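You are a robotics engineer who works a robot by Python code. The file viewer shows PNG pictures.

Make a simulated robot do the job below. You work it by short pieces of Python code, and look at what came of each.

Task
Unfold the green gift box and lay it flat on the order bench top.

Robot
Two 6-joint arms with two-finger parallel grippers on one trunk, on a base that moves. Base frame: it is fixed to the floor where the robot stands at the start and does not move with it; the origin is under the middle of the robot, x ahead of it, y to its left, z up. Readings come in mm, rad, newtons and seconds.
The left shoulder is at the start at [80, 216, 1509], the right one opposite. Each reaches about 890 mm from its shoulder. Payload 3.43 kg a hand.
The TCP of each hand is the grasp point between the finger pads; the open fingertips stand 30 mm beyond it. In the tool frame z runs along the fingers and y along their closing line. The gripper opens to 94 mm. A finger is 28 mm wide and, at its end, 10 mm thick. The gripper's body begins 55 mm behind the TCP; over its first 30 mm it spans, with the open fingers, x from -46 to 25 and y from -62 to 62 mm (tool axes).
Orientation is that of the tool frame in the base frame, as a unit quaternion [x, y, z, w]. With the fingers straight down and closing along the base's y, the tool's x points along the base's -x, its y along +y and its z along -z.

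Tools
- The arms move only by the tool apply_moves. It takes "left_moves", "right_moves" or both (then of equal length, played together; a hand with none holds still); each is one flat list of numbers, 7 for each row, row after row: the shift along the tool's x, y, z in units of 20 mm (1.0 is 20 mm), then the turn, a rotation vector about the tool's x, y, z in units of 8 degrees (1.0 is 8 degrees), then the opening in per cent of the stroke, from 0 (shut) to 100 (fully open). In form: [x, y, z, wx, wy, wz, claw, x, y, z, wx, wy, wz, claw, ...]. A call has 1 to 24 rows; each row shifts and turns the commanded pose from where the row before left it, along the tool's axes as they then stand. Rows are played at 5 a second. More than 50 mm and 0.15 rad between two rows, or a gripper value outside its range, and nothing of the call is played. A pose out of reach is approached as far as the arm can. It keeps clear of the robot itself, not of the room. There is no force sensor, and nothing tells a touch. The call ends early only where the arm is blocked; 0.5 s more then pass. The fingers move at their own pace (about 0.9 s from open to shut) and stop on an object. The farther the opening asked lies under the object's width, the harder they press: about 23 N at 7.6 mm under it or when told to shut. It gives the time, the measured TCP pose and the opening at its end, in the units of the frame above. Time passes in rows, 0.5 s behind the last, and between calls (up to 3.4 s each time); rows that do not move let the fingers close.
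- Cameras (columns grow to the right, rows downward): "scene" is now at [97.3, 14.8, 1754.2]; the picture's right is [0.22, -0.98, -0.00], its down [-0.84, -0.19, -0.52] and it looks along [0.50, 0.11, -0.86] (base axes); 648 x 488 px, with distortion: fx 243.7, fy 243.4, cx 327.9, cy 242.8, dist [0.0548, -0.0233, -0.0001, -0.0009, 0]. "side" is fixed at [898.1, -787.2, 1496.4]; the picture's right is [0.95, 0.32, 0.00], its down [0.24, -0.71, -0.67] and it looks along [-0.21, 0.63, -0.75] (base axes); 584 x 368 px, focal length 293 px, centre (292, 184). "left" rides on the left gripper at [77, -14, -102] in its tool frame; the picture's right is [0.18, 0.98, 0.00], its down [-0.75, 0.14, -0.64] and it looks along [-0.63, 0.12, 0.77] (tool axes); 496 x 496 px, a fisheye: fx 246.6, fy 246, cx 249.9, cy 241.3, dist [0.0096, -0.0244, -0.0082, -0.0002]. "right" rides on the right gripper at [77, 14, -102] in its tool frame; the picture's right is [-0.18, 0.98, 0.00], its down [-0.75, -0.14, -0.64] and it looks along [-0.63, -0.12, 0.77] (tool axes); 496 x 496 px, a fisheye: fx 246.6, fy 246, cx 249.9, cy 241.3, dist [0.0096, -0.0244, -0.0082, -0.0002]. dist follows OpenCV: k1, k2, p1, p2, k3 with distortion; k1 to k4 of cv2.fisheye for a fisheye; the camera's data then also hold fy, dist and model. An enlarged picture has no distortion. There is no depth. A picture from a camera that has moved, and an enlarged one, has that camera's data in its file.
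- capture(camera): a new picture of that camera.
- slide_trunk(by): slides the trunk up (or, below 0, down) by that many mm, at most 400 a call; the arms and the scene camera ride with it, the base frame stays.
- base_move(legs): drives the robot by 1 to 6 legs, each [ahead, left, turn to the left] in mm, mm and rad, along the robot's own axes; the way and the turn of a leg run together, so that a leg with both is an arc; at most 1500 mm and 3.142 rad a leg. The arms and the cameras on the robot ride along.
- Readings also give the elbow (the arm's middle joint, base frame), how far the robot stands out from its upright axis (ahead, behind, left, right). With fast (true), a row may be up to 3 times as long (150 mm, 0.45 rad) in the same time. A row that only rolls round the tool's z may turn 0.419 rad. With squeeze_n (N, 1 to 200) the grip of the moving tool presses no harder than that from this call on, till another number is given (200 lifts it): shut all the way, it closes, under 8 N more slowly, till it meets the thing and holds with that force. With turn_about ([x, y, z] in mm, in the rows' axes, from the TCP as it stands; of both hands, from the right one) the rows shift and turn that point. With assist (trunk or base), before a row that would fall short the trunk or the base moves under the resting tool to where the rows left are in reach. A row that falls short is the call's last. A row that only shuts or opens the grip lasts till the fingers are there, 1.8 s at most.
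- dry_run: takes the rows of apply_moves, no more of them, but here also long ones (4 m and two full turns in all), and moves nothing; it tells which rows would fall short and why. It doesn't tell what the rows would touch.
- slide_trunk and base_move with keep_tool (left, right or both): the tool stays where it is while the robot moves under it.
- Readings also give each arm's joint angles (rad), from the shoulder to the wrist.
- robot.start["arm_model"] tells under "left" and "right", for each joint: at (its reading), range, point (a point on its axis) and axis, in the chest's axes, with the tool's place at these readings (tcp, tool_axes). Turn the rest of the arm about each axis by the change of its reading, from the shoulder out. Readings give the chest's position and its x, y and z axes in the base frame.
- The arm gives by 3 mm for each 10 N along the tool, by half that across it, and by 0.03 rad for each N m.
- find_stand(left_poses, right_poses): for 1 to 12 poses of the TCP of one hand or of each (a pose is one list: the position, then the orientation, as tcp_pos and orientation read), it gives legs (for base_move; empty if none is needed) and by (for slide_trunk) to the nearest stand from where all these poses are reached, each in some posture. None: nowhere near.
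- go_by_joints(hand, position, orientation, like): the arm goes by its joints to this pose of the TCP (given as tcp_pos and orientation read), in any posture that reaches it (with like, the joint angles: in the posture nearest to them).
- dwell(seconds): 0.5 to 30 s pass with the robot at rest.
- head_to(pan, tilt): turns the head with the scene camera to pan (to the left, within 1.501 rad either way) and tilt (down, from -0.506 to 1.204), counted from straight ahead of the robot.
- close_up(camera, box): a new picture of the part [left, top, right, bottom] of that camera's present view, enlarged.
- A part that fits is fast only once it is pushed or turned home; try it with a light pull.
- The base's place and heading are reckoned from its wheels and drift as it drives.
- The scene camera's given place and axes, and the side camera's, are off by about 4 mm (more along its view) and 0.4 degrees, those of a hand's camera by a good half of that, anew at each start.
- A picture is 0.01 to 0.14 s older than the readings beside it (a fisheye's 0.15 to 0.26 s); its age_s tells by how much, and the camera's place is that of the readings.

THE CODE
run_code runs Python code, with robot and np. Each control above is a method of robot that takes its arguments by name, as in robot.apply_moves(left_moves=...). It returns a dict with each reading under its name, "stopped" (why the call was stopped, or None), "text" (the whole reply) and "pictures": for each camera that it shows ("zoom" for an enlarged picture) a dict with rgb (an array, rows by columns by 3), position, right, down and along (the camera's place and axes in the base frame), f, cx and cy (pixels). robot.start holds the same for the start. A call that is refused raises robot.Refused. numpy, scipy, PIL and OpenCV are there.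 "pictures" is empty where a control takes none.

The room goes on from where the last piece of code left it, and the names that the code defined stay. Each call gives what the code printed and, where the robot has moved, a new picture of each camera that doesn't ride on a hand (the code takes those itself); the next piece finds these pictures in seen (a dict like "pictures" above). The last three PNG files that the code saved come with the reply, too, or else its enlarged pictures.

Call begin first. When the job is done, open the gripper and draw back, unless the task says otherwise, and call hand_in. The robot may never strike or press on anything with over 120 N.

Request:
begin()

```text
The code runs in /workdir/runs/start0.
clock: 0.0
left_tcp_pos: [602.2, 207.5, 1048.4]
left_orientation: [0.0, 1.0, 0.0, 0.0]
left_width: 94.0
left_joint angles: [-0.016, 0.503, 0.0, 1.328, 0.0, -1.831, 0.016]
left_elbow: [289.3, 211.3, 1205.6]
right_tcp_pos: [544.4, -334.2, 1073.7]
right_orientation: [-0.001, 1.0, 0.001, 0.0]
right_width: 94.2
right_joint angles: [0.25, 0.389, 0.0, 1.587, 0.0, -1.976, -0.25]
right_elbow: [243.9, -257.4, 1185.5]
trunk travel left (down, up): [-840.0, 0.0]
robot x, y, heading: [3.5, -3.2, 0.0]
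stands out: [650.0, 332.0, 304.0, 396.0]
chest position: [1.0, 0.3, 1508.2]
chest axes: [[1.0, 0.0, -0.0003], [0.0, 1.0, 0.0], [0.0003, 0.0, 1.0]]
head pan, tilt: [0.218, 1.03]
at 0 s; pictures: scene, side
```

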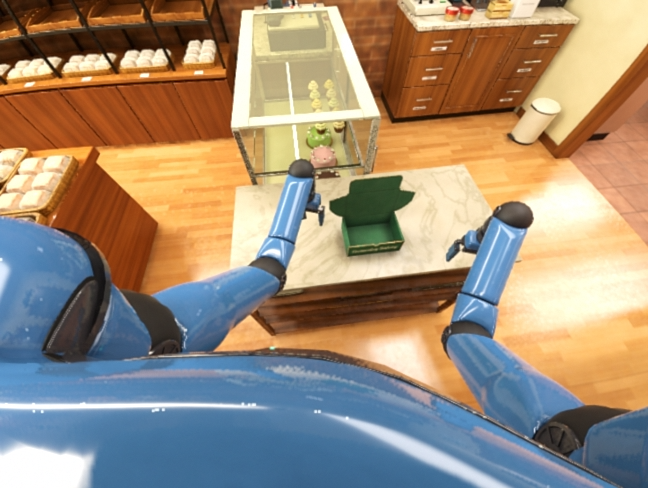

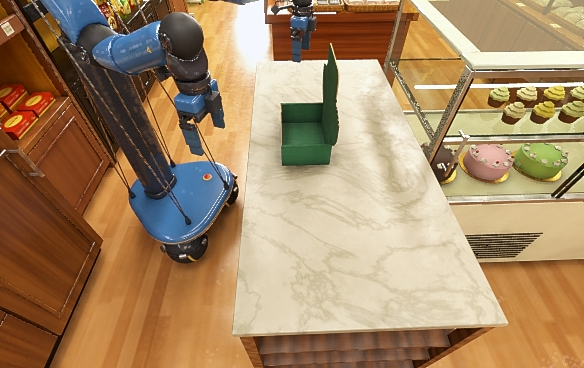

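```python
import numpy as np
from PIL import Image
print(robot.start.keys())
print(robot.start['arm_model'])
a=robot.close_up(camera='scene',box=[315,160,435,270])
b=robot.close_up(camera='side',box=[245,35,375,175])
for r in (a,b):
    print({k:(v if k!='rgb' else v.shape) for k,v in r['pictures']['zoom'].items()})
```

```text
dict_keys(['stopped', 'text', 'clock', 'left_tcp_pos', 'left_orientation', 'left_width', 'left_joint angles', 'left_elbow', 'right_tcp_pos', 'right_orientation', 'right_width', 'right_joint angles', 'right_elbow', 'trunk travel left (down, up)', 'robot x, y, heading', 'stands out', 'chest position', 'chest axes', 'head pan, tilt', 'pictures', 'arm_model'])
{'left': {'at': [-0.01623, 0.50283, 0.0, 1.32872, 0.0, -1.83155, 0.01623], 'range': [[-1.8675, 1.8675], [-1.15192, 2.16421], [0.0, 0.0], [0.03491, 2.56563], [-2.86234, 2.86234], [-2.00713, 2.00713], [-3.00197, 3.00197]], 'point': [[79.6, 215.7, 102.1], [79.6, 215.7, 0.2], [132.0, 214.8, -95.0], [286.7, 212.3, -299.5], [394.4, 210.5, -309.0], [603.0, 207.1, -253.3], [603.0, 207.1, -323.3]], 'axis': [[-0.0003, 0.0, 1.0], [-0.0163, -0.9999, 0.0], [0.0, 0.0, 0.0], [-0.0163, -0.9999, 0.0], [-0.966, 0.0157, -0.2581], [-0.0163, -0.9999, 0.0], [-0.0002, 0.0, 1.0]], 'slides': [False, False, False, False, False, False, False], 'tcp': [603.1, 207.1, -458.3], 'tool_axes': [[-1.0, 0.0, -0.0002], [0.0, 1.0, 0.0], [0.0002, 0.0, -1.0]]}, 'right': {'at': [0.25045, 0.38938, 0.0, 1.58616, 0.0, -1.97554, -0.25028], 'range': [[-1.8675, 1.8675], [-1.15192, 2.16421], [0.0, 0.0], [0.03491, 2.56563], [-2.86234, 2.86234], [-2.00713, 2.00713], [-3.00197, 3.00197]], 'point': [[79.6, -215.6, 102.1], [79.6, -215.6, 0.2], [119.6, -225.8, -100.3], [246.2, -258.2, -321.0], [350.8, -284.9, -314.9], [543.0, -334.1, -229.8], [543.1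, -334.1, -299.8]], 'axis': [[0.0003, 0.0, -1.0], [-0.2478, -0.9688, 0.0], [0.0, 0.0, 0.0], [-0.2478, -0.9688, 0.0], [0.8904, -0.2278, 0.3941], [-0.2479, -0.9688, 0.0], [0.0003, -0.0001, -1.0]], 'slides': [False, False, False, False, False, False, False], 'tcp': [543.1, -334.2, -434.8], 'tool_axes': [[-1.0, 0.0001, -0.0003], [0.0001, 1.0, -0.0001], [0.0003, -0.0001, -1.0]]}}
{'position': array([  97.3,   14.8, 1754.2]), 'right': array([ 2.170e-01, -9.762e-01, -1.000e-04]), 'down': array([-0.8367, -0.1859, -0.5152]), 'along': array([ 0.5029,  0.1119, -0.8571]), 'f': 1083.6, 'cx': 116.7, 'cy': 366.4, 'age_s': 0.038, 'rgb': (488, 648, 3)}
{'position': array([ 898.1, -787.2, 1496.4]), 'right': array([0.9467, 0.3221, 0.    ]), 'down': array([ 0.24  , -0.7055, -0.6668]), 'along': array([-0.2148,  0.6313, -0.7452]), 'f': 770.3, 'cx': 244.7, 'cy': 391.7, 'age_s': 0.115, 'rgb': (368, 584, 3)}
at 0 s; pictures: 002_zoom.png, 003_zoom.png
```

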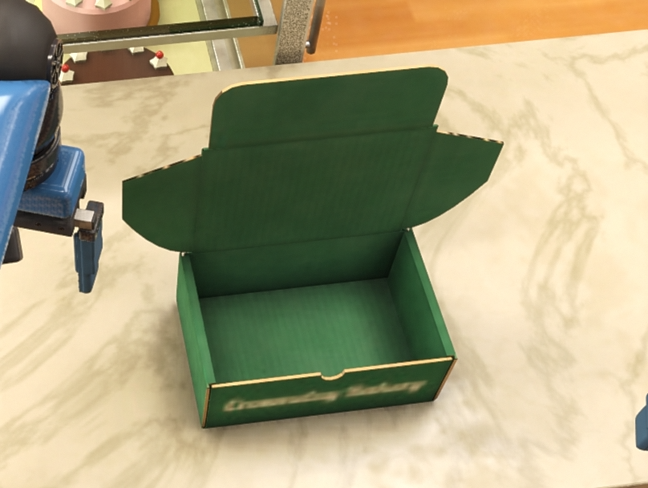

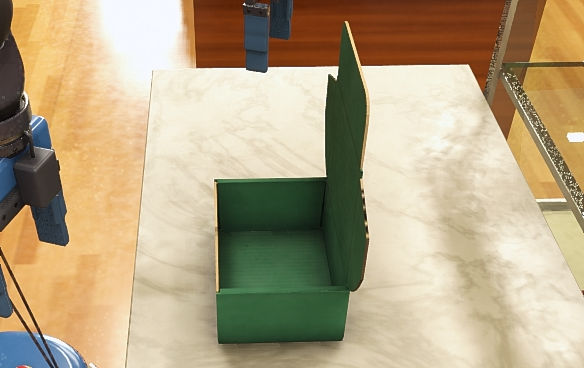

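```python
import cv2
from scipy.spatial.transform import Rotation as Rot
def save(p,name,scale=1):
    im=Image.fromarray(p['rgb'])
    if scale!=1: im=im.resize((int(im.width*scale),int(im.height*scale)),Image.LANCZOS)
    im.save(name)
z1=robot.close_up(camera='scene',box=[335,205,410,262])['pictures']['zoom']
z2=robot.close_up(camera='side',box=[270,95,350,172])['pictures']['zoom']
L=robot.capture(camera='left')['pictures']['left']
R=robot.capture(camera='right')['pictures']['right']
print({k:v for k,v in L.items() if k!='rgb'})
print({k:v for k,v in robot.start['pictures']['scene'].items() if k!='rgb'})
save(z1,'a.png',1.5);save(z2,'b.png',1.5)
Image.fromarray(np.hstack([L['rgb'],R['rgb']])).save('c.png')
```

```text
{'position': array([ 527.1,  194. , 1151.6]), 'right': array([-1.831e-01,  9.831e-01,  8.000e-04]), 'down': array([0.7547, 0.14  , 0.641 ]), 'along': array([ 0.63  ,  0.1181, -0.7676]), 'f': 246.6, 'cx': 249.9, 'cy': 241.3, 'fy': 246.0, 'dist': array([ 0.0096, -0.0244, -0.0082, -0.0002]), 'model': 'fisheye', 'age_s': 0.213}
{'position': array([  97.3,   14.8, 1754.2]), 'right': array([ 2.170e-01, -9.762e-01, -1.000e-04]), 'down': array([-0.8367, -0.1859, -0.5152]), 'along': array([ 0.5029,  0.1119, -0.8571]), 'f': 243.7, 'cx': 327.9, 'cy': 242.8, 'fy': 243.4, 'dist': array([ 0.0548, -0.0233, -0.0001, -0.0009,  0.    ]), 'model': 'radial', 'age_s': 0.038}
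at 0 s; pictures: a.png, b.png, c.png
```

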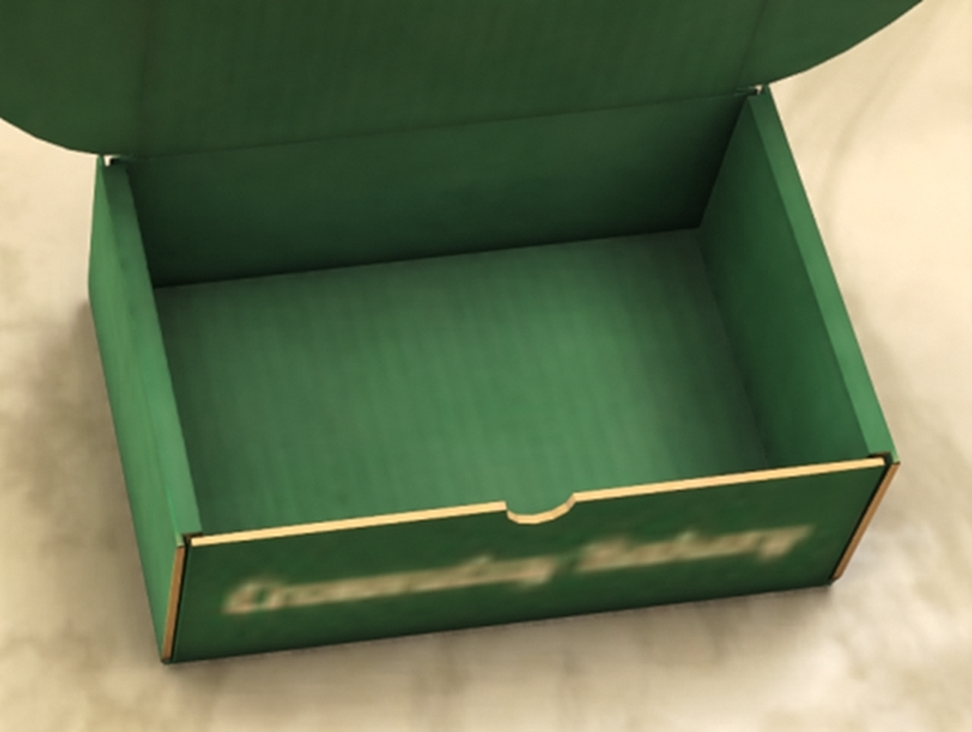

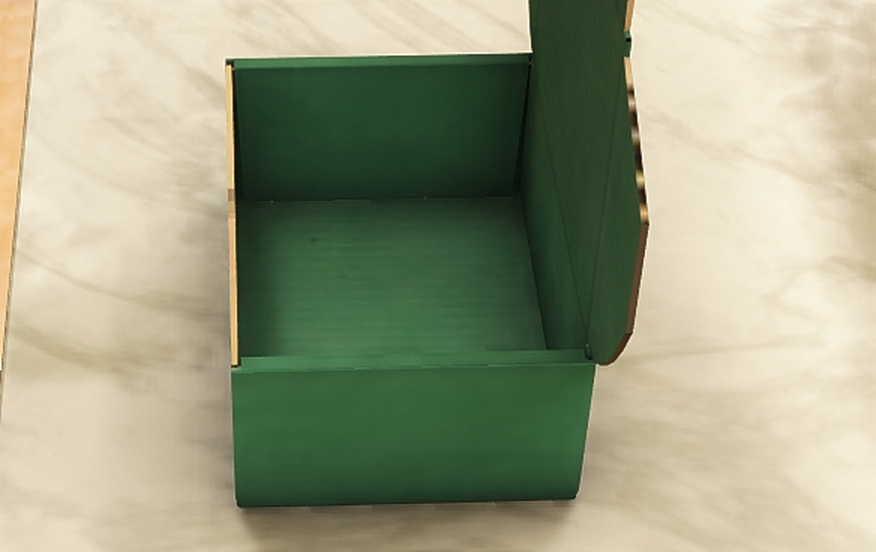

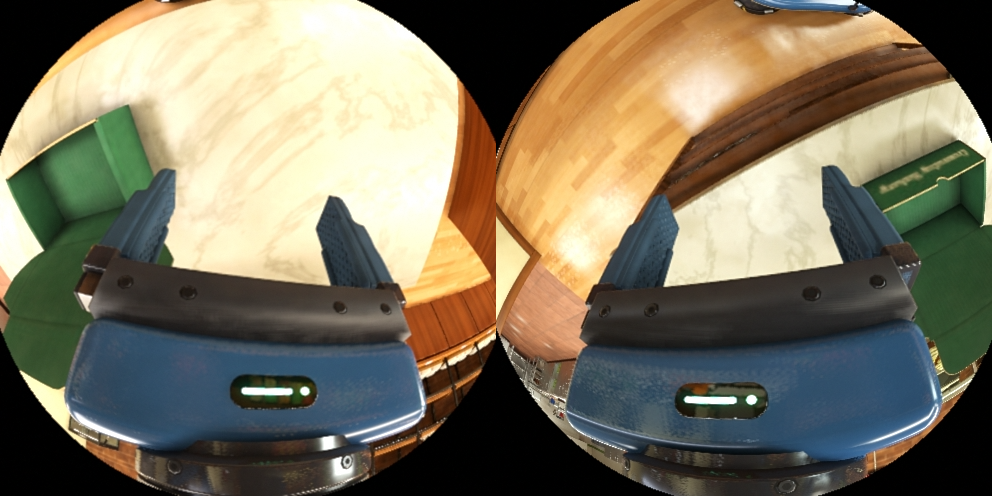

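```python
def ray(p,u,v,s=1):
    u=(u+0.5)/s-0.5; v=(v+0.5)/s-0.5
    fx=p['f']; fy=p.get('fy',fx)
    if 'dist' in p and p.get('dist') is not None:
        K=np.array([[fx,0,p['cx']],[0,fy,p['cy']],[0,0,1.]])
        if p['model']=='fisheye':
            x=(u-p['cx'])/fx;y=(v-p['cy'])/fy
            td=np.hypot(x,y);k=p['dist'];t=td
            for i in range(20):
                t=td/(1+k[0]*t**2+k[1]*t**4+k[2]*t**6+k[3]*t**8)
            d=np.array([x/td*np.sin(t),y/td*np.sin(t),np.cos(t)])
        else:
            xy=cv2.undistortPoints(np.array([[[u,v]]],float),K,np.array(p['dist']))[0,0]
            d=np.array([xy[0],xy[1],1])
    else:
        d=np.array([(u-p['cx'])/fx,(v-p['cy'])/fy,1])
    d=d[0]*np.array(p['right'])+d[1]*np.array(p['down'])+d[2]*np.array(p['along'])
    return np.array(p['position'],float),d/np.linalg.norm(d)
def proj(p,X):
    X=np.atleast_2d(np.array(X,float))-p['position']
    c=np.stack([X@p['right'],X@p['down'],X@p['along']],1)
    fx=p['f']; fy=p.get('fy',fx)
    if 'dist' in p and p.get('dist') is not None:
        k=p['dist']
        if p['model']=='fisheye':
            r=np.hypot(c[:,0],c[:,1]);t=np.arctan2(r,c[:,2])
            td=t*(1+k[0]*t**2+k[1]*t**4+k[2]*t**6+k[3]*t**8)
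            x=c[:,0]/r*td;y=c[:,1]/r*td
        else:
            x=c[:,0]/c[:,2];y=c[:,1]/c[:,2];r2=x*x+y*y
            g=1+k[0]*r2+k[1]*r2**2+k[4]*r2**3
            x,y=x*g+2*k[2]*x*y+k[3]*(r2+2*x*x),y*g+k[2]*(r2+2*y*y)+2*k[3]*x*y
    else:
        x=c[:,0]/c[:,2];y=c[:,1]/c[:,2]
    return np.stack([x*fx+p['cx'],y*fy+p['cy']],1)
def tri(*rays):
    A=np.zeros((3,3));b=np.zeros(3)
    for o,d in rays:
        M=np.eye(3)-np.outer(d,d);A+=M;b+=M@o
    X=np.linalg.solve(A,b)
    e=[np.linalg.norm(np.cross(X-o,d)) for o,d in rays]
    return X.round(1),np.round(e,1)
def onz(r,z):
    o,d=r;return (o+d*(z-o[2])/d[2]).round(1)
for n,a_,b_ in [('FRt',(900,462),(232,367)),('FRb',(835,583),(238,506)),('BRt',(768,86),(596,364)),('FLt',(178,545),(226,60)),('BLt',(98,156),(531,53))]:
    print(n,tri(ray(z1,*a_,1.5),ray(z2,*b_,1.5)))
A=a['pictures']['zoom'];B=b['pictures']['zoom']
for n,a_,b_ in [('lidflapR tip',(503,142),(368,234)),('lidflapL tip',(123,181),(329,75)),('tuckL',(222,88),(346,22))]:
    print(n,tri(ray(A,*a_),ray(B,*b_)))
S=robot.start['pictures']['scene'];D=robot.start['pictures']['side']
for n,a_,b_ in [('bench BR',(464,165),(508,325)),('bench BL',(236,186),(378,59))]:
    print(n,tri(ray(S,*a_),ray(D,*b_)))
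```

```text
FRt (array([ 656.1, -173.3,  927.4]), array([0.4, 0.4]))
FRb (array([ 657.1, -173.3,  848. ]), array([0.9, 0.9]))
BRt (array([ 796.9, -121.7,  925.9]), array([0.2, 0.2]))
FLt (array([576.6,  38.9, 927.4]), array([2.3, 2.3]))
BLt (array([714.9,  90.3, 928.9]), array([2.4, 2.4]))
lidflapR tip (array([ 813.5, -172.1, 1042.6]), array([1.4, 1.4]))
lidflapL tip (array([ 695.7,  141.8, 1040.6]), array([2., 2.]))
tuckL (array([ 724.9,   69.5, 1137.4]), array([1., 1.]))
bench BR (array([1262.2, -464.7,  842.3]), array([3., 3.]))
bench BL (array([844.3, 645.3, 855.2]), array([1.9, 1.9]))
at 0 s; pictures: none, as the robot has not moved
```

```python
ZB=847
C0=np.array([686.1,-41.4,ZB]);yaw=np.arctan2(51.5,139.6)
U=np.array([np.cos(yaw),np.sin(yaw),0]);V=np.array([-np.sin(yaw),np.cos(yaw),0]);W=np.array([0,0,1.])
def tob(X): 
    X=np.array(X)-C0; return np.array([X@U,X@V,X@W]).round(1)
print(np.degrees(yaw))
for q in [(233,333),(508,325),(378,59),(257,62)]:
    X=onz(ray(D,*q),ZB);print(X,tob(X))
print(tob([0,0,0]))
z3=robot.close_up(camera='side',box=[278,98,332,132])['pictures']['zoom']
z4=robot.close_up(camera='scene',box=[378,208,410,250])['pictures']['zoom']
def gam(p,name,scale=1,g=0.6):
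    im=(255*(p['rgb']/255.)**g).astype(np.uint8)
    save({'rgb':im},name,scale)
gam(z3,'a.png',1.6);gam(z4,'b.png',1.5)
```

```text
20.24958129672773
[ 728.4 -662.7  847. ] [-175.4 -597.5    0. ]
[1262.6 -464.8  847. ] [ 394.3 -596.8    0. ]
[842.6 659.6 847. ] [389.5 603.5   0. ]
[304.1 443.8 847. ] [-190.5  587.4    0. ]
[-629.4  276.3 -847. ]
at 0 s; pictures: a.png, b.png
```

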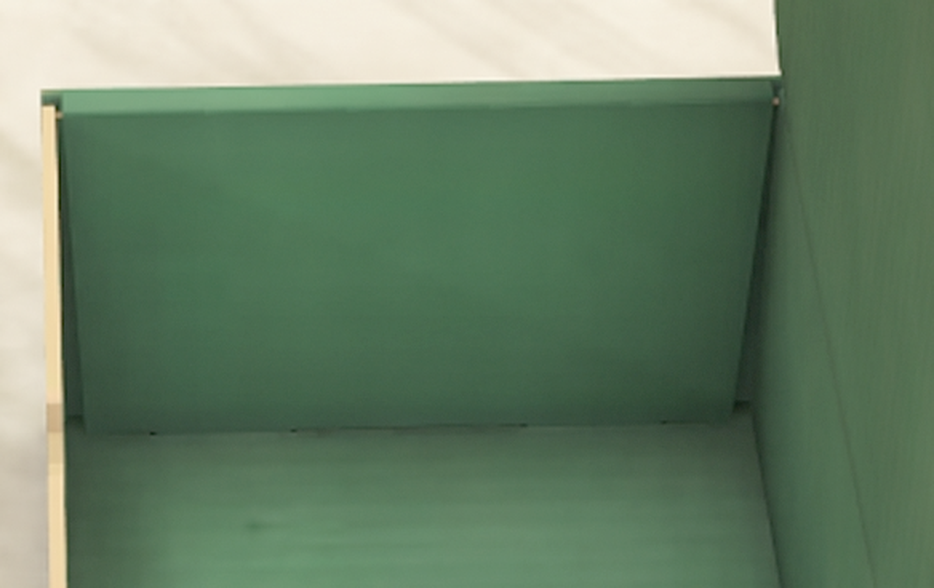

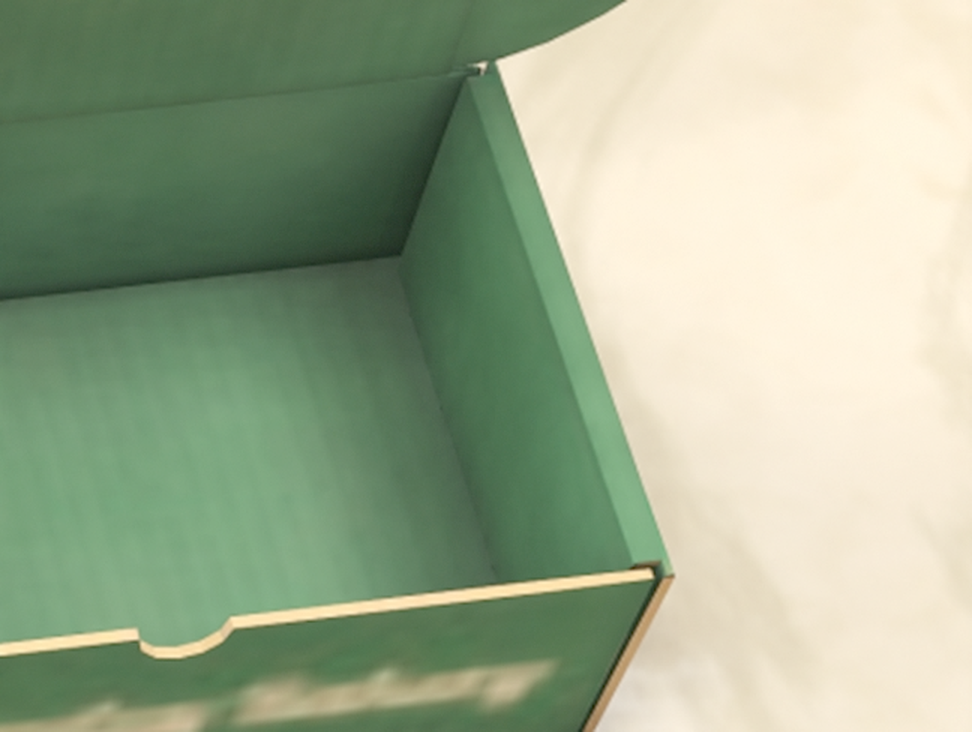

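```python
from scipy.optimize import least_squares
AM=robot.start['arm_model']
def fk(hand,q,full=False):
    m=AM[hand];T=np.eye(4);pts=[]
    for i in range(7):
        p=np.array(m['point'][i]);pts.append(T[:3,:3]@p+T[:3,3])
        ax=np.array(m['axis'][i])
        if np.linalg.norm(ax)<.5: continue
        Rm=Rot.from_rotvec(ax/np.linalg.norm(ax)*(q[i]-m['at'][i])).as_matrix()
        Ti=np.eye(4);Ti[:3,:3]=Rm;Ti[:3,3]=p-Rm@p
        T=T@Ti
    P=T[:3,:3]@np.array(m['tcp'])+T[:3,3];Rm=T[:3,:3]@np.array(m['tool_axes']).T
    return (P,Rm,np.array(pts)) if full else (P,Rm)
IDX=[0,1,3,4,5,6]
def ik(hand,P,Rm,q0=None):
    m=AM[hand];rg=np.array(m['range'])[IDX]
    q0=np.array(m['at'] if q0 is None else q0)
    def f(x):
        q=np.zeros(7);q[IDX]=x
        p,r=fk(hand,q)
        return np.r_[p-P,200*Rot.from_matrix(r@Rm.T).as_rotvec()]
    s=least_squares(f,np.clip(q0[IDX],rg[:,0]+1e-3,rg[:,1]-1e-3),bounds=(rg[:,0],rg[:,1]),max_nfev=60)
    q=np.zeros(7);q[IDX]=s.x
    return q,np.linalg.norm(s.fun)
Rd=np.diag([-1.,1,-1])
for dz in (0,-100,-200,-300):
    print('trunk',dz)
    for z in (870,950,1050):
        print(z,[ (x,round(ik('left',np.array([x,120,z-1508-dz]),Rd)[1])) for x in (350,400,450,500,550,600,650,700,750)])
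for q in [(238,182),(215,222),(185,245)]:
    for z in (100,200): print(q,z,onz(ray(D,*q),z))
robot.close_up(camera='side',box=[110,130,280,280]);
```

```text
trunk 0
870 [(350, 0), (400, 0), (450, 0), (500, 0), (550, 0), (600, 0), (650, 30), (700, 62), (750, 95)]
950 [(350, 0), (400, 0), (450, 0), (500, 0), (550, 0), (600, 0), (650, 0), (700, 27), (750, 61)]
1050 [(350, 5), (400, 5), (450, 1), (500, 0), (550, 0), (600, 0), (650, 0), (700, 0), (750, 28)]
trunk -100
870 [(350, 0), (400, 0), (450, 0), (500, 0), (550, 0), (600, 0), (650, 0), (700, 20), (750, 53)]
950 [(350, 5), (400, 5), (450, 1), (500, 0), (550, 0), (600, 0), (650, 0), (700, 0), (750, 28)]
1050 [(350, 59), (400, 59), (450, 56), (500, 49), (550, 37), (600, 19), (650, 0), (700, 0), (750, 7)]
trunk -200
870 [(350, 16), (400, 16), (450, 12), (500, 4), (550, 0), (600, 0), (650, 0), (700, 0), (750, 23)]
950 [(350, 59), (400, 59), (450, 56), (500, 49), (550, 37), (600, 19), (650, 0), (700, 0), (750, 7)]
1050 [(350, 116), (400, 112), (450, 109), (500, 101), (550, 89), (600, 72), (650, 45), (700, 5), (750, 0)]
trunk -300
870 [(350, 69), (400, 70), (450, 67), (500, 60), (550, 48), (600, 30), (650, 3), (700, 0), (750, 4)]
950 [(350, 116), (400, 112), (450, 109), (500, 101), (550, 89), (600, 72), (650, 45), (700, 5), (750, 0)]
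1050 [(350, 183), (400, 168), (450, 160), (500, 151), (550, 137), (600, 118), (650, 73), (700, 33), (750, 0)]
(238, 182) 100 [161.2 300.2 100. ]
(238, 182) 200 [214.  222.4 200. ]
(215, 222) 100 [172.1 -22.9 100. ]
(215, 222) 200 [224.1 -77.6 200. ]
(185, 245) 100 [  91.7 -207.6  100. ]
(185, 245) 200 [ 149.5 -249.1  200. ]
at 0 s; pictures: 010_zoom.png
```

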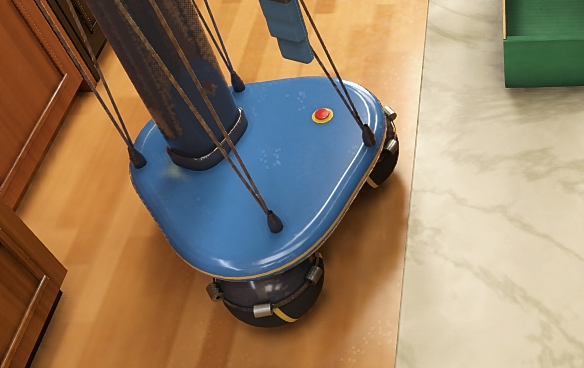

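```python
from scipy.spatial.transform import Slerp
ST={'r':robot.start}
def upd(r):
    ST['r']=r
    if r.get('stopped'): print('STOPPED:',r['stopped'])
    return r
def pose(h):
    r=ST['r'];return np.array(r[h+'_tcp_pos'],float),Rot.from_quat(r[h+'_orientation']).as_matrix()
CMD={h:list(pose(h))+[100] for h in ('left','right')}
def resync(h=None):
    for k in ([h] if h else ('left','right')):
        CMD[k][0],CMD[k][1]=pose(k)
def nsteps(a,b,step,astep):
    return max(1,int(np.ceil(max(np.linalg.norm(b[0]-a[0])/step,Rot.from_matrix(a[1].T@b[1]).magnitude()/astep))))
def interp(a,b,n):
    rv=Rot.from_matrix(a[1].T@b[1]).as_rotvec()
    return [(a[0]+(b[0]-a[0])*t,a[1]@Rot.from_rotvec(rv*t).as_matrix(),b[2]) for t in np.arange(1,n+1)/n]
def torows(a,seq):
    out=[]
    for b in seq:
        out.append(list(a[1].T@(b[0]-a[0])/20)+list(np.degrees(Rot.from_matrix(a[1].T@b[1]).as_rotvec())/8)+[b[2]])
        a=b
    return out
def fill(prev,w):
    return (prev[0] if w[0] is None else np.array(w[0],float),prev[1] if w[1] is None else w[1],prev[2] if (len(w)<3 or w[2] is None) else w[2])
def move(left=None,right=None,step=30,astep=0.12,dry=False,quiet=False,**kw):
    ws={h:w for h,w in (('left',left),('right',right)) if w is not None}
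    n=len(next(iter(ws.values())))
    cur={h:tuple(CMD[h]) for h in ws};seq={h:[] for h in ws}
    for i in range(n):
        nx={h:fill(cur[h],ws[h][i]) for h in ws}
        k=max(nsteps(cur[h],nx[h],step,astep) for h in ws)
        for h in ws: seq[h]+=interp(cur[h],nx[h],k)
        cur=nx
    N=len(next(iter(seq.values())))
    rows={h:torows(tuple(CMD[h]),seq[h]) for h in ws}
    if dry:
        for h in ws:
            q=np.array(ST['r'][h+'_joint angles']);c,Rc=chest();worst=0;qs=[]
            for P,Rm,_ in seq[h]:
                q,e=ik(h,Rc.T@(P-c),Rc.T@Rm,q);worst=max(worst,e);qs.append(q)
            qs=np.array(qs)
            print(h,N,'rows worst',round(worst,1),'qend',q.round(2),'maxjump',np.abs(np.diff(qs,axis=0)).max().round(2) if N>1 else 0)
        return
    for s in range(0,N,24):
        args={h+'_moves':[float(x) for row in rows[h][s:s+24] for x in row] for h in ws}
        r=upd(robot.apply_moves(**args,**kw))
        for h in ws: CMD[h]=list(seq[h][min(s+24,N)-1])
        bad=r.get('stopped') or any(np.linalg.norm(pose(h)[0]-CMD[h][0])>12 for h in ws)
        if bad:
            print(r['text']);break
    if not quiet: rep(*ws)
    return not bad
def chest():
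    r=ST['r'];return np.array(r['chest position']),np.array(r['chest axes']).T
def BM(): return np.stack([U,V,W],1)
def wb(u,v,w): return C0+u*U+v*V+w*W
def rep(*hs):
    for h in hs or ('left','right'):
        P,Rm=pose(h)
        print(h,'at',tob(P),'err',(BM().T@(P-CMD[h][0])).round(1),'rot',np.degrees(BM().T@Rot.from_matrix(Rm@CMD[h][1].T).as_rotvec()).round(1),'w',ST['r'][h+'_width'],'q',np.round(ST['r'][h+'_joint angles'],2))
move(left=[([470,330,1070],Rd)],right=[([470,-330,1070],Rd)])
print(ST['r']['text'])
```

```text
clock: 1.4
left_tcp_pos: [528.4, 276.8, 1061.4]
left_orientation: [0.0, 1.0, 0.0, 0.0]
left_width: 94.0
left_joint angles: [0.136, 0.309, 0.0, 1.672, 0.0, -1.979, -0.136]
left_elbow: [222.6, 235.9, 1176.9]
right_tcp_pos: [508.6, -331.8, 1070.7]
right_orientation: [-0.001, 1.0, 0.001, 0.0]
right_width: 94.2
right_joint angles: [0.265, 0.298, 0.0, 1.714, 0.0, -2.012, -0.265]
right_elbow: [217.8, -251.6, 1171.6]
right hand out of reach, approached as far as the arm can: row 4 (row 4: joint 5 at its end (1 is at the shoulder); short by 8.0 mm and 0.0 rad)
left joints allow a turn about the tool's z of: [2.793, -3.142]
right joints allow a turn about the tool's z of: [3.142, -2.618]
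trunk travel left (down, up): [-840.0, 0.0]
robot x, y, heading: [3.5, -3.2, 0.0]
stands out: [573.0, 332.0, 339.0, 395.0]
chest position: [1.0, 0.3, 1508.2]
chest axes: [[1.0, 0.0, -0.0002], [0.0, 1.0, 0.0], [0.0002, 0.0, 1.0]]
head pan, tilt: [0.218, 1.03]
left at [-37.8 353.1 214.4] err [ 36.4 -70.1  -8.6] rot [0. 0. 0.] w 94.0 q [ 0.14  0.31  0.    1.67  0.   -1.98 -0.14]
right at [-267.  -211.   223.7] err [ 35.6 -15.    0.7] rot [ 0.1 -0.   0.1] w 94.2 q [ 0.26  0.3   0.    1.71  0.   -2.01 -0.26]
clock: 1.4
left_tcp_pos: [528.4, 276.8, 1061.4]
left_orientation: [0.0, 1.0, 0.0, 0.0]
left_width: 94.0
left_joint angles: [0.136, 0.309, 0.0, 1.672, 0.0, -1.979, -0.136]
left_elbow: [222.6, 235.9, 1176.9]
right_tcp_pos: [508.6, -331.8, 1070.7]
right_orientation: [-0.001, 1.0, 0.001, 0.0]
right_width: 94.2
right_joint angles: [0.265, 0.298, 0.0, 1.714, 0.0, -2.012, -0.265]
right_elbow: [217.8, -251.6, 1171.6]
right hand out of reach, approached as far as the arm can: row 4 (row 4: joint 5 at its end (1 is at the shoulder); short by 8.0 mm and 0.0 rad)
left joints allow a turn about the tool's z of: [2.793, -3.142]
right joints allow a turn about the tool's z of: [3.142, -2.618]
trunk travel left (down, up): [-840.0, 0.0]
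robot x, y, heading: [3.5, -3.2, 0.0]
stands out: [573.0, 332.0, 339.0, 395.0]
chest position: [1.0, 0.3, 1508.2]
chest axes: [[1.0, 0.0, -0.0002], [0.0, 1.0, 0.0], [0.0002, 0.0, 1.0]]
head pan, tilt: [0.218, 1.03]
at 1 s; pictures: scene, side
```

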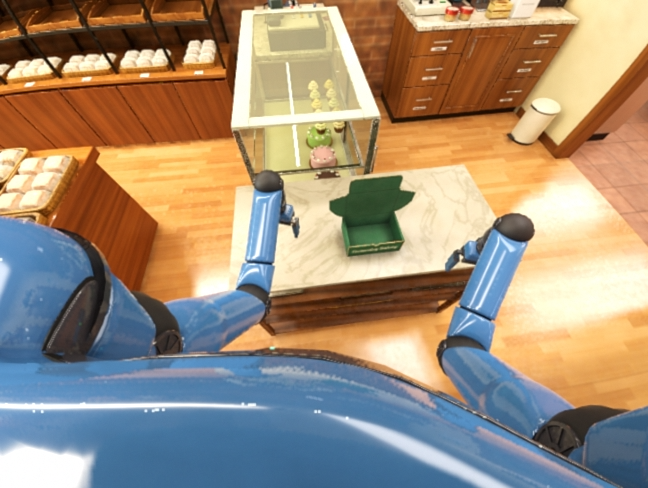

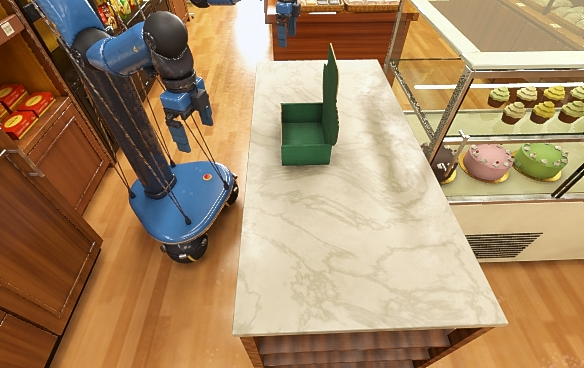

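```python
resync()
d=BM().T@(wb(-510,0,0)-np.array([3.5,-3.2,ZB]))
r=upd(robot.base_move(legs=[[0,0,float(yaw)],[0,float(d[1]),0],[float(d[0]),0,0]]))
resync();print(r['text']);rep()
r=upd(robot.head_to(pan=0,tilt=1.0))
```

```text
clock: 6.2
left_tcp_pos: [594.8, 231.9, 1063.3]
left_orientation: [-0.176, 0.984, 0.001, 0.001]
left_width: 94.0
left_joint angles: [0.136, 0.309, 0.0, 1.67, 0.0, -1.979, -0.136]
left_elbow: [328.1, 86.7, 1178.0]
right_tcp_pos: [789.4, -346.0, 1071.7]
right_orientation: [-0.177, 0.984, 0.0, 0.003]
right_width: 94.2
right_joint angles: [0.265, 0.297, 0.0, 1.717, 0.0, -2.011, -0.265]
right_elbow: [489.3, -370.3, 1174.1]
trunk travel left (down, up): [-840.0, 0.0]
robot x, y, heading: [192.1, -211.9, 0.349]
stands out: [571.0, 377.0, 367.0, 394.0]
chest position: [196.3, -210.6, 1508.6]
chest axes: [[0.9381, 0.3463, 0.0022], [-0.3463, 0.9381, -0.0003], [-0.0022, -0.0004, 1.0]]
head pan, tilt: [0.218, 1.03]
left at [  8.9 288.  216.3] err [0. 0. 0.] rot [0. 0. 0.] w 94.0 q [ 0.14  0.31  0.    1.67  0.   -1.98 -0.14]
right at [  -8.5 -321.5  224.7] err [0. 0. 0.] rot [0. 0. 0.] w 94.2 q [ 0.26  0.3   0.    1.72  0.   -2.01 -0.26]
at 7 s; pictures: scene, side
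```

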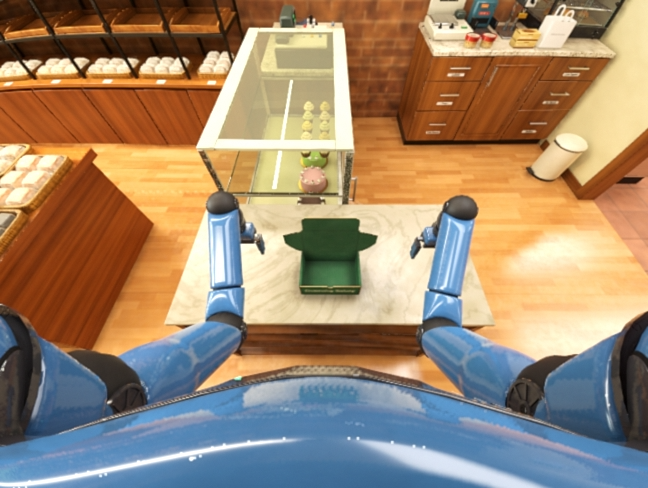

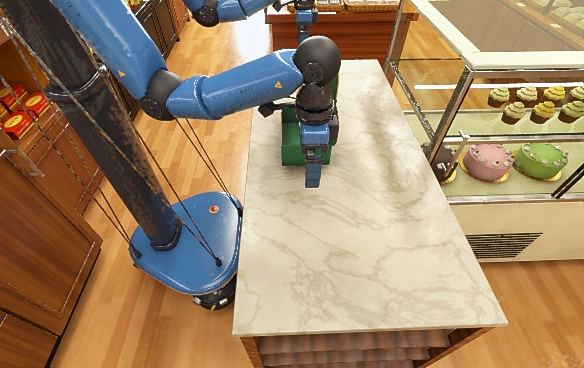

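```python
def ori(z,x):
    z=BM()@np.array(z,float);z/=np.linalg.norm(z)
    x=BM()@np.array(x,float);x-=z*(x@z);x/=np.linalg.norm(x)
    return np.stack([x,np.cross(z,x),z],1)
DN=ori([0,0,-1],[-1,0,0])
def zoomat(cam,X,half,p=None):
    p=p or robot.capture(camera=cam)['pictures'][cam]
    c=proj(p,X)[0];H,Wd=p['rgb'].shape[:2]
    hx=half;hy=half*H/Wd
    bx=[max(0,c[0]-hx),max(0,c[1]-hy),min(Wd,c[0]+hx),min(H,c[1]+hy)]
    return robot.close_up(camera=cam,box=[int(round(x)) for x in bx])['pictures']['zoom']
lw=[(wb(-60,230,150),ori([0,0,-1],[-1,1,0]))]
rw=[(wb(-60,-230,150),ori([0,0,-1],[-1,-1,0]))]
move(left=lw,right=rw,dry=True)
move(left=lw,right=rw)
s1=zoomat('scene',wb(0,0,80),60)
L=robot.capture(camera='left')['pictures']['left']
R=robot.capture(camera='right')['pictures']['right']
save(s1,'a.png',1.5)
Image.fromarray(np.hstack([L['rgb'],R['rgb']])).save('c.png')
```

```text
left 7 rows worst 0.0 qend [ 0.01  0.06  0.    1.79  0.   -1.85 -0.8 ] maxjump 0.1
right 7 rows worst 0.0 qend [ 0.07  0.06  0.    1.79  0.   -1.85 -0.85] maxjump 0.09
left at [-57.1 228.1 149.5] err [ 2.9 -1.9 -0.5] rot [-0.1 -0.2 -0.1] w 94.0 q [ 0.01  0.07  0.    1.78  0.   -1.85 -0.8 ]
right at [ -58.8 -230.6  149.1] err [ 1.2 -0.6 -0.9] rot [-0.1 -0.2  0. ] w 94.2 q [ 0.06  0.07  0.    1.78  0.   -1.85 -0.85]
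at 9 s; pictures: scene, side, a.png, c.png
```

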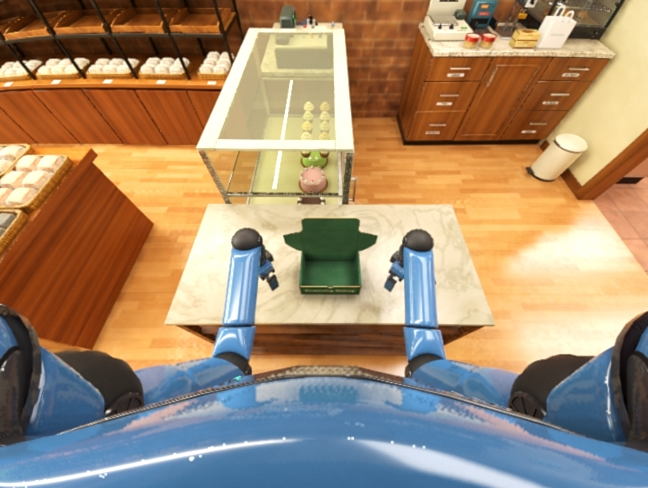

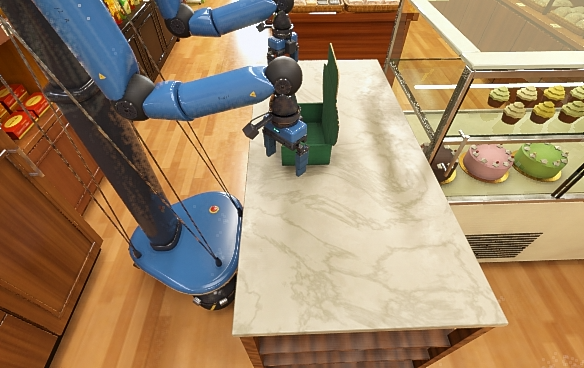

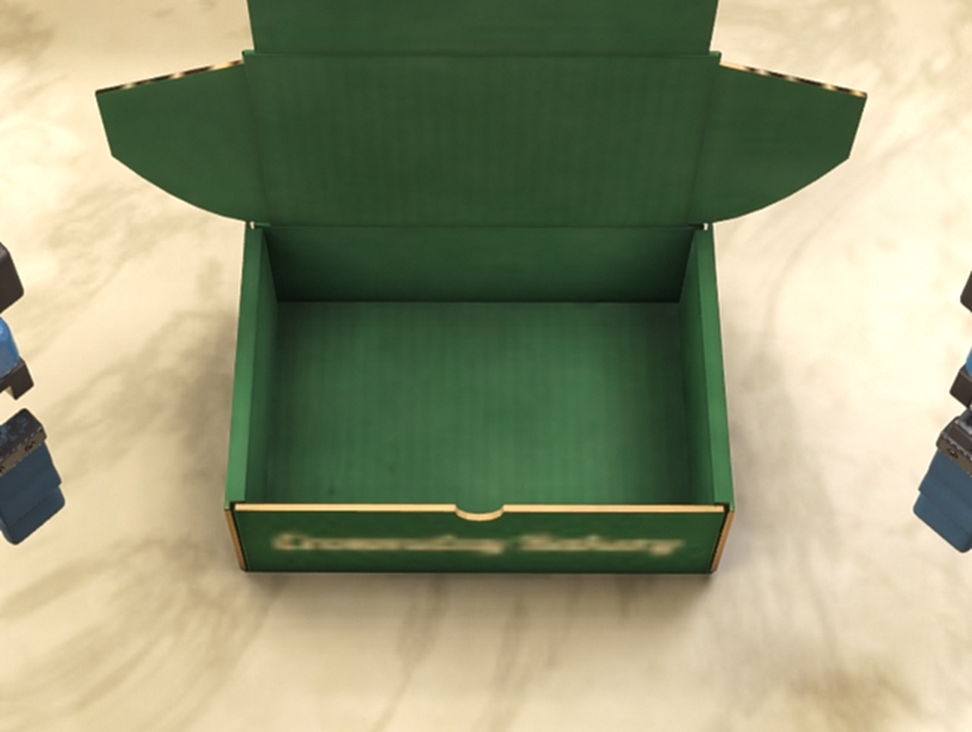

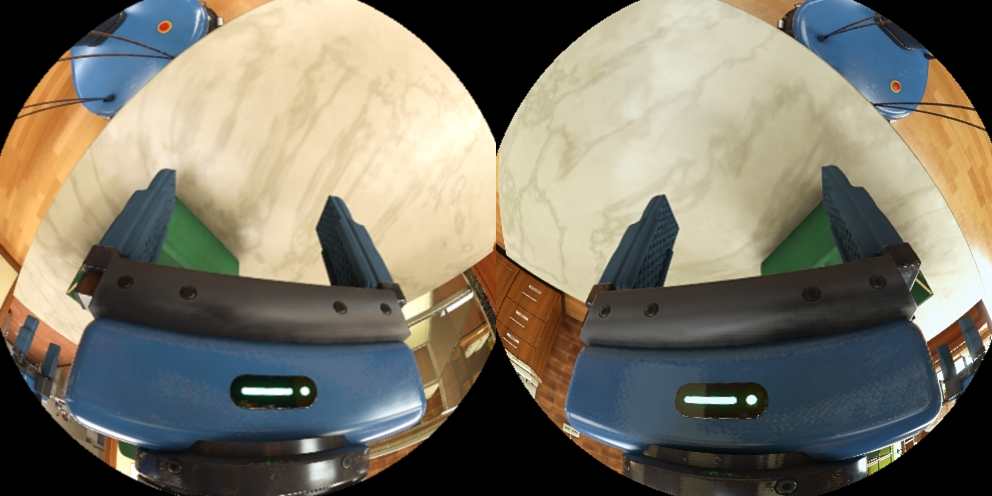

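```python
for h in ('left','right'): resync(h)
lw=[(wb(-40,150,135),DN)]
rw=[(wb(-40,-150,135),DN)]
move(left=lw,right=rw)
L=robot.capture(camera='left')['pictures']['left']
R=robot.capture(camera='right')['pictures']['right']
Image.fromarray(np.hstack([L['rgb'],R['rgb']])).save('c.png')
zl=zoomat('left',wb(-60,105,50),60,L);zr=zoomat('right',wb(-60,-105,50),60,R)
gam(zl,'a.png',1.8,.7);gam(zr,'b.png',1.8,.7)
```

```text
left at [-40.4 151.4 132.9] err [-0.4  1.4 -2.1] rot [0.  0.2 0. ] w 94.0 q [-0.19  0.13  0.    1.66 -0.   -1.79  0.19]
right at [ -39.5 -149.7  135.7] err [0.5 0.3 0.7] rot [-0.1  0.2  0.1] w 94.2 q [-0.14  0.13  0.    1.67  0.   -1.8   0.14]
at 12 s; pictures: scene, side, c.png, a.png, b.png
```

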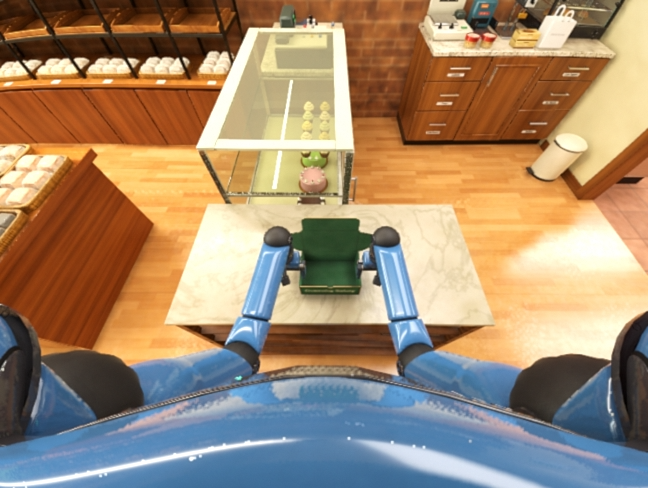

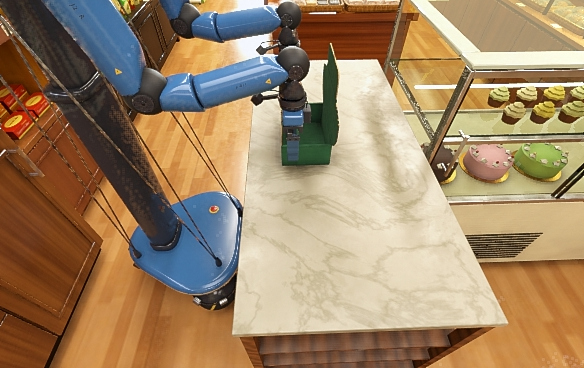

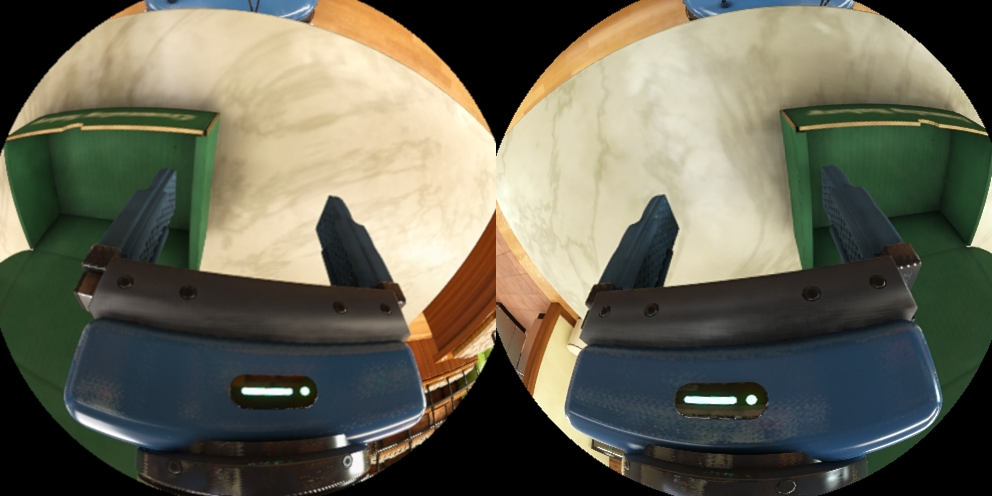

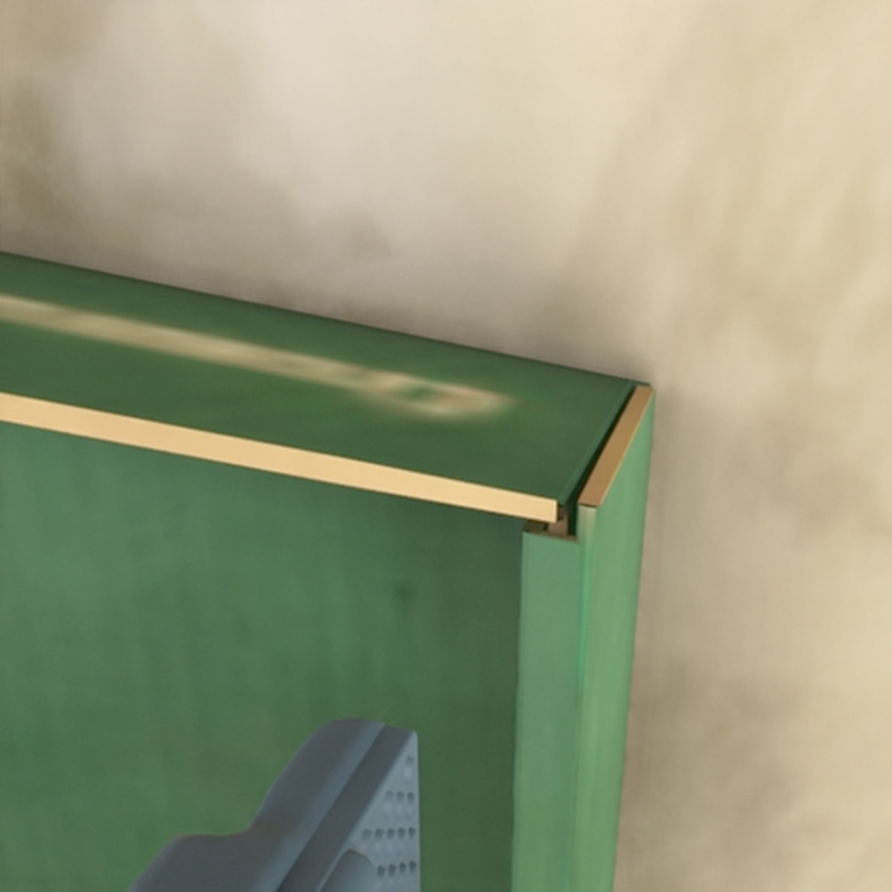

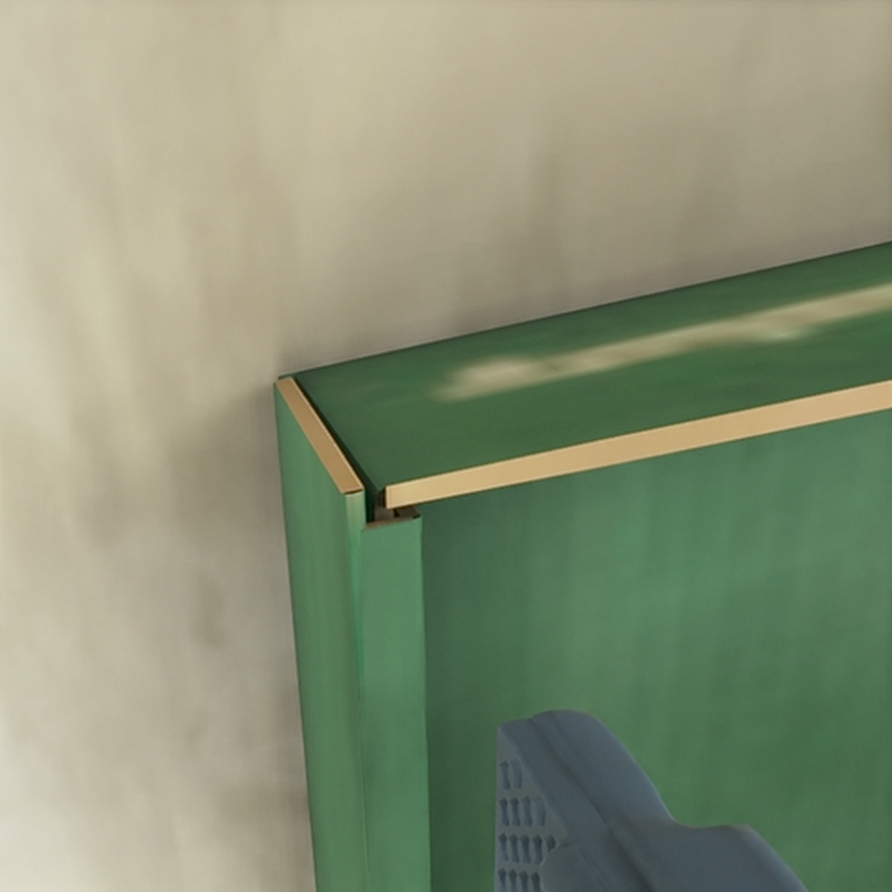

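```python
zl2=zoomat('left',wb(0,-105,45),70,L);zr2=zoomat('right',wb(0,105,45),70,R)
gam(zl2,'a.png',1.8,.6);gam(zr2,'b.png',1.8,.6)
for n,z_,p_,s_ in [('FLt',zl,(597,506),(224,503)),('FLb',zl,(653,386),(241,571)),('FRt',zr,(343,493),(735,505)),('FRb',zr,(275,379),(717,573))]:
    X,e=tri(ray(z_,*p_,1.8),ray(s1,*s_,1.5));print(n,tob(X),e, tob(onz(ray(z_,*p_,1.8),ZB+(80 if n[-1]=='t' else 0))))
```

```text
FLt [-71.6 117.2  79.8] [3. 3.] [-74.3 118.8  80. ]
FLb [-71.1 116.4  -0.3] [1.1 1.1] [-72.  117.3   0. ]
FRt [ -73.  -113.    82.5] [2.4 2.4] [ -74.6 -113.9   80. ]
FRb [ -73.3 -112.7    4.4] [0.5 0.5] [ -73.  -112.7    0. ]
at 12 s; pictures: a.png, b.png
```

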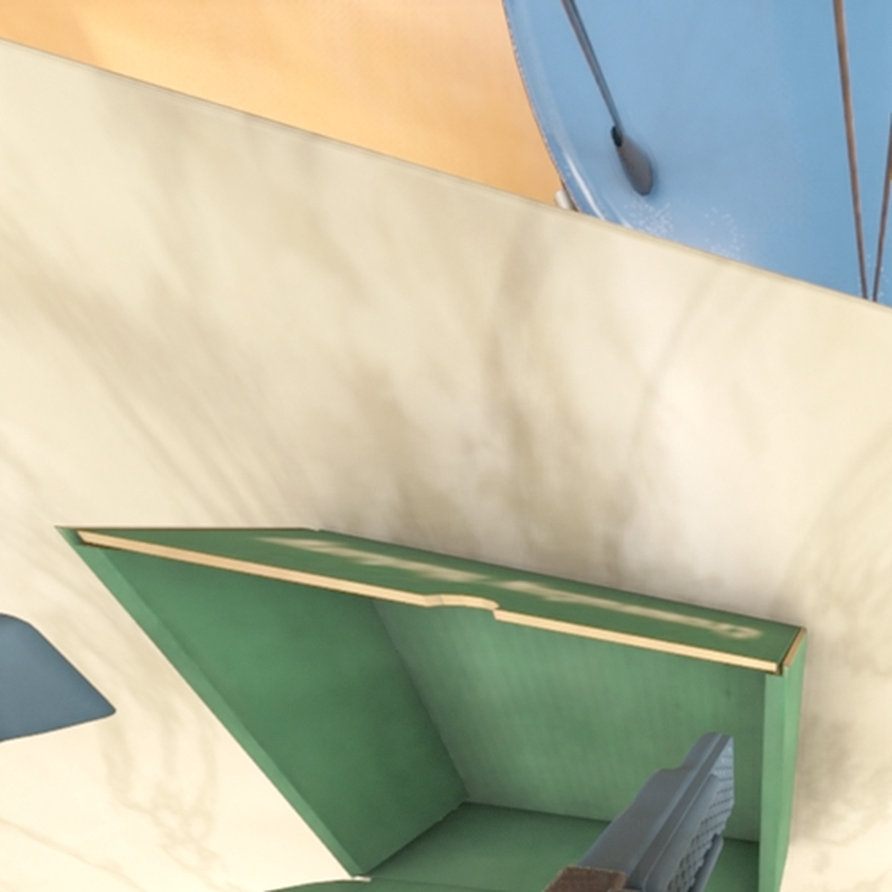

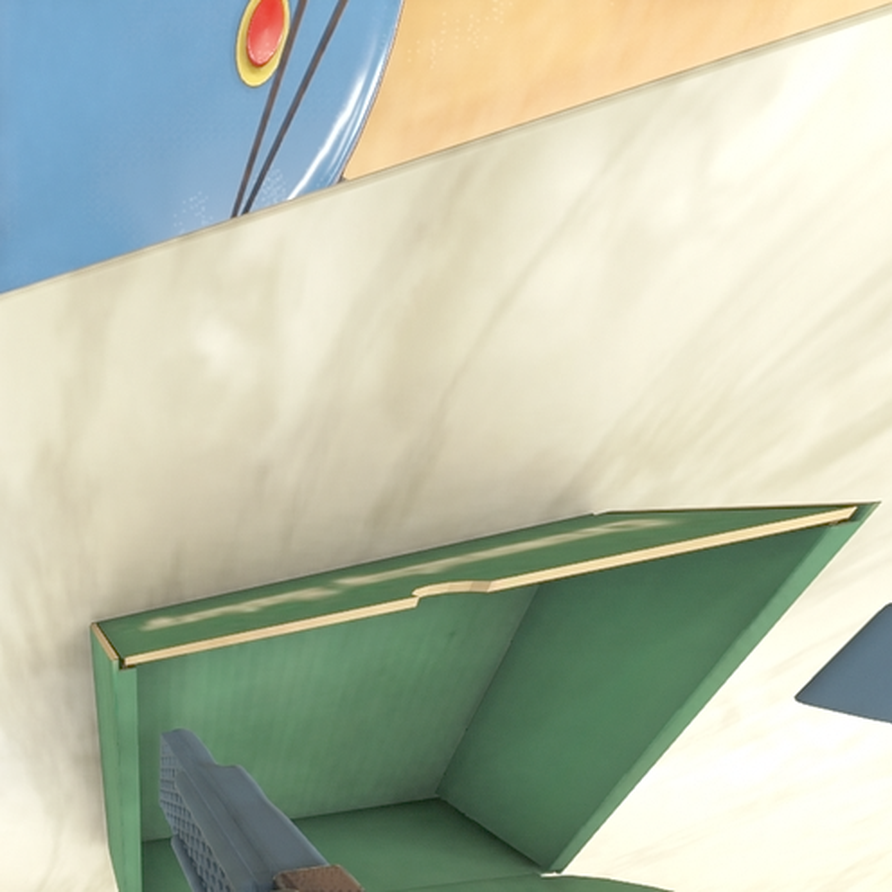

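```python
for n,pl,pr in [('FR front wall top end',(zl2,78,531),(zr,385,487)),('FL front wall top end',(zl,557,501),(zr2,855,507)),('FRt',(zl2,56,526),(zr,343,493)),('FLt',(zl,597,506),(zr2,880,503)),('notchL',(zl2,497,609),(zr2,492,580)),('notchR',(zl2,430,594),(zr2,416,598)),('FRb',(zl2,306,528),(zr,275,379)),('FLb',(zl,653,386),(zr2,608,511))]:
    X,e=tri(ray(*pl,1.8),ray(*pr,1.8));print(n,tob(X),e)
za=zoomat('left',wb(30,-103,5),22,L);zb=zoomat('right',wb(30,105,5),22,R)
gam(za,'a.png',1.6,.6);gam(zb,'b.png',1.6,.6)
```

```text
FR front wall top end [ -70.8 -107.4   70. ] [1. 1.]
FL front wall top end [-73.6 113.4  72.9] [1.5 1.5]
FRt [ -71.  -112.5   70.3] [1. 1.]
FLt [-73.9 118.1  74. ] [1.2 1.2]
notchL [-72.9  15.9  70.9] [1.3 1.3]
notchR [-72.3  -6.4  69.5] [0.6 0.6]
FRb [ -70.8 -112.2   -3.4] [1.5 1.5]
FLb [-73.7 117.2   0. ] [1.7 1.7]
at 12 s; pictures: a.png, b.png
```

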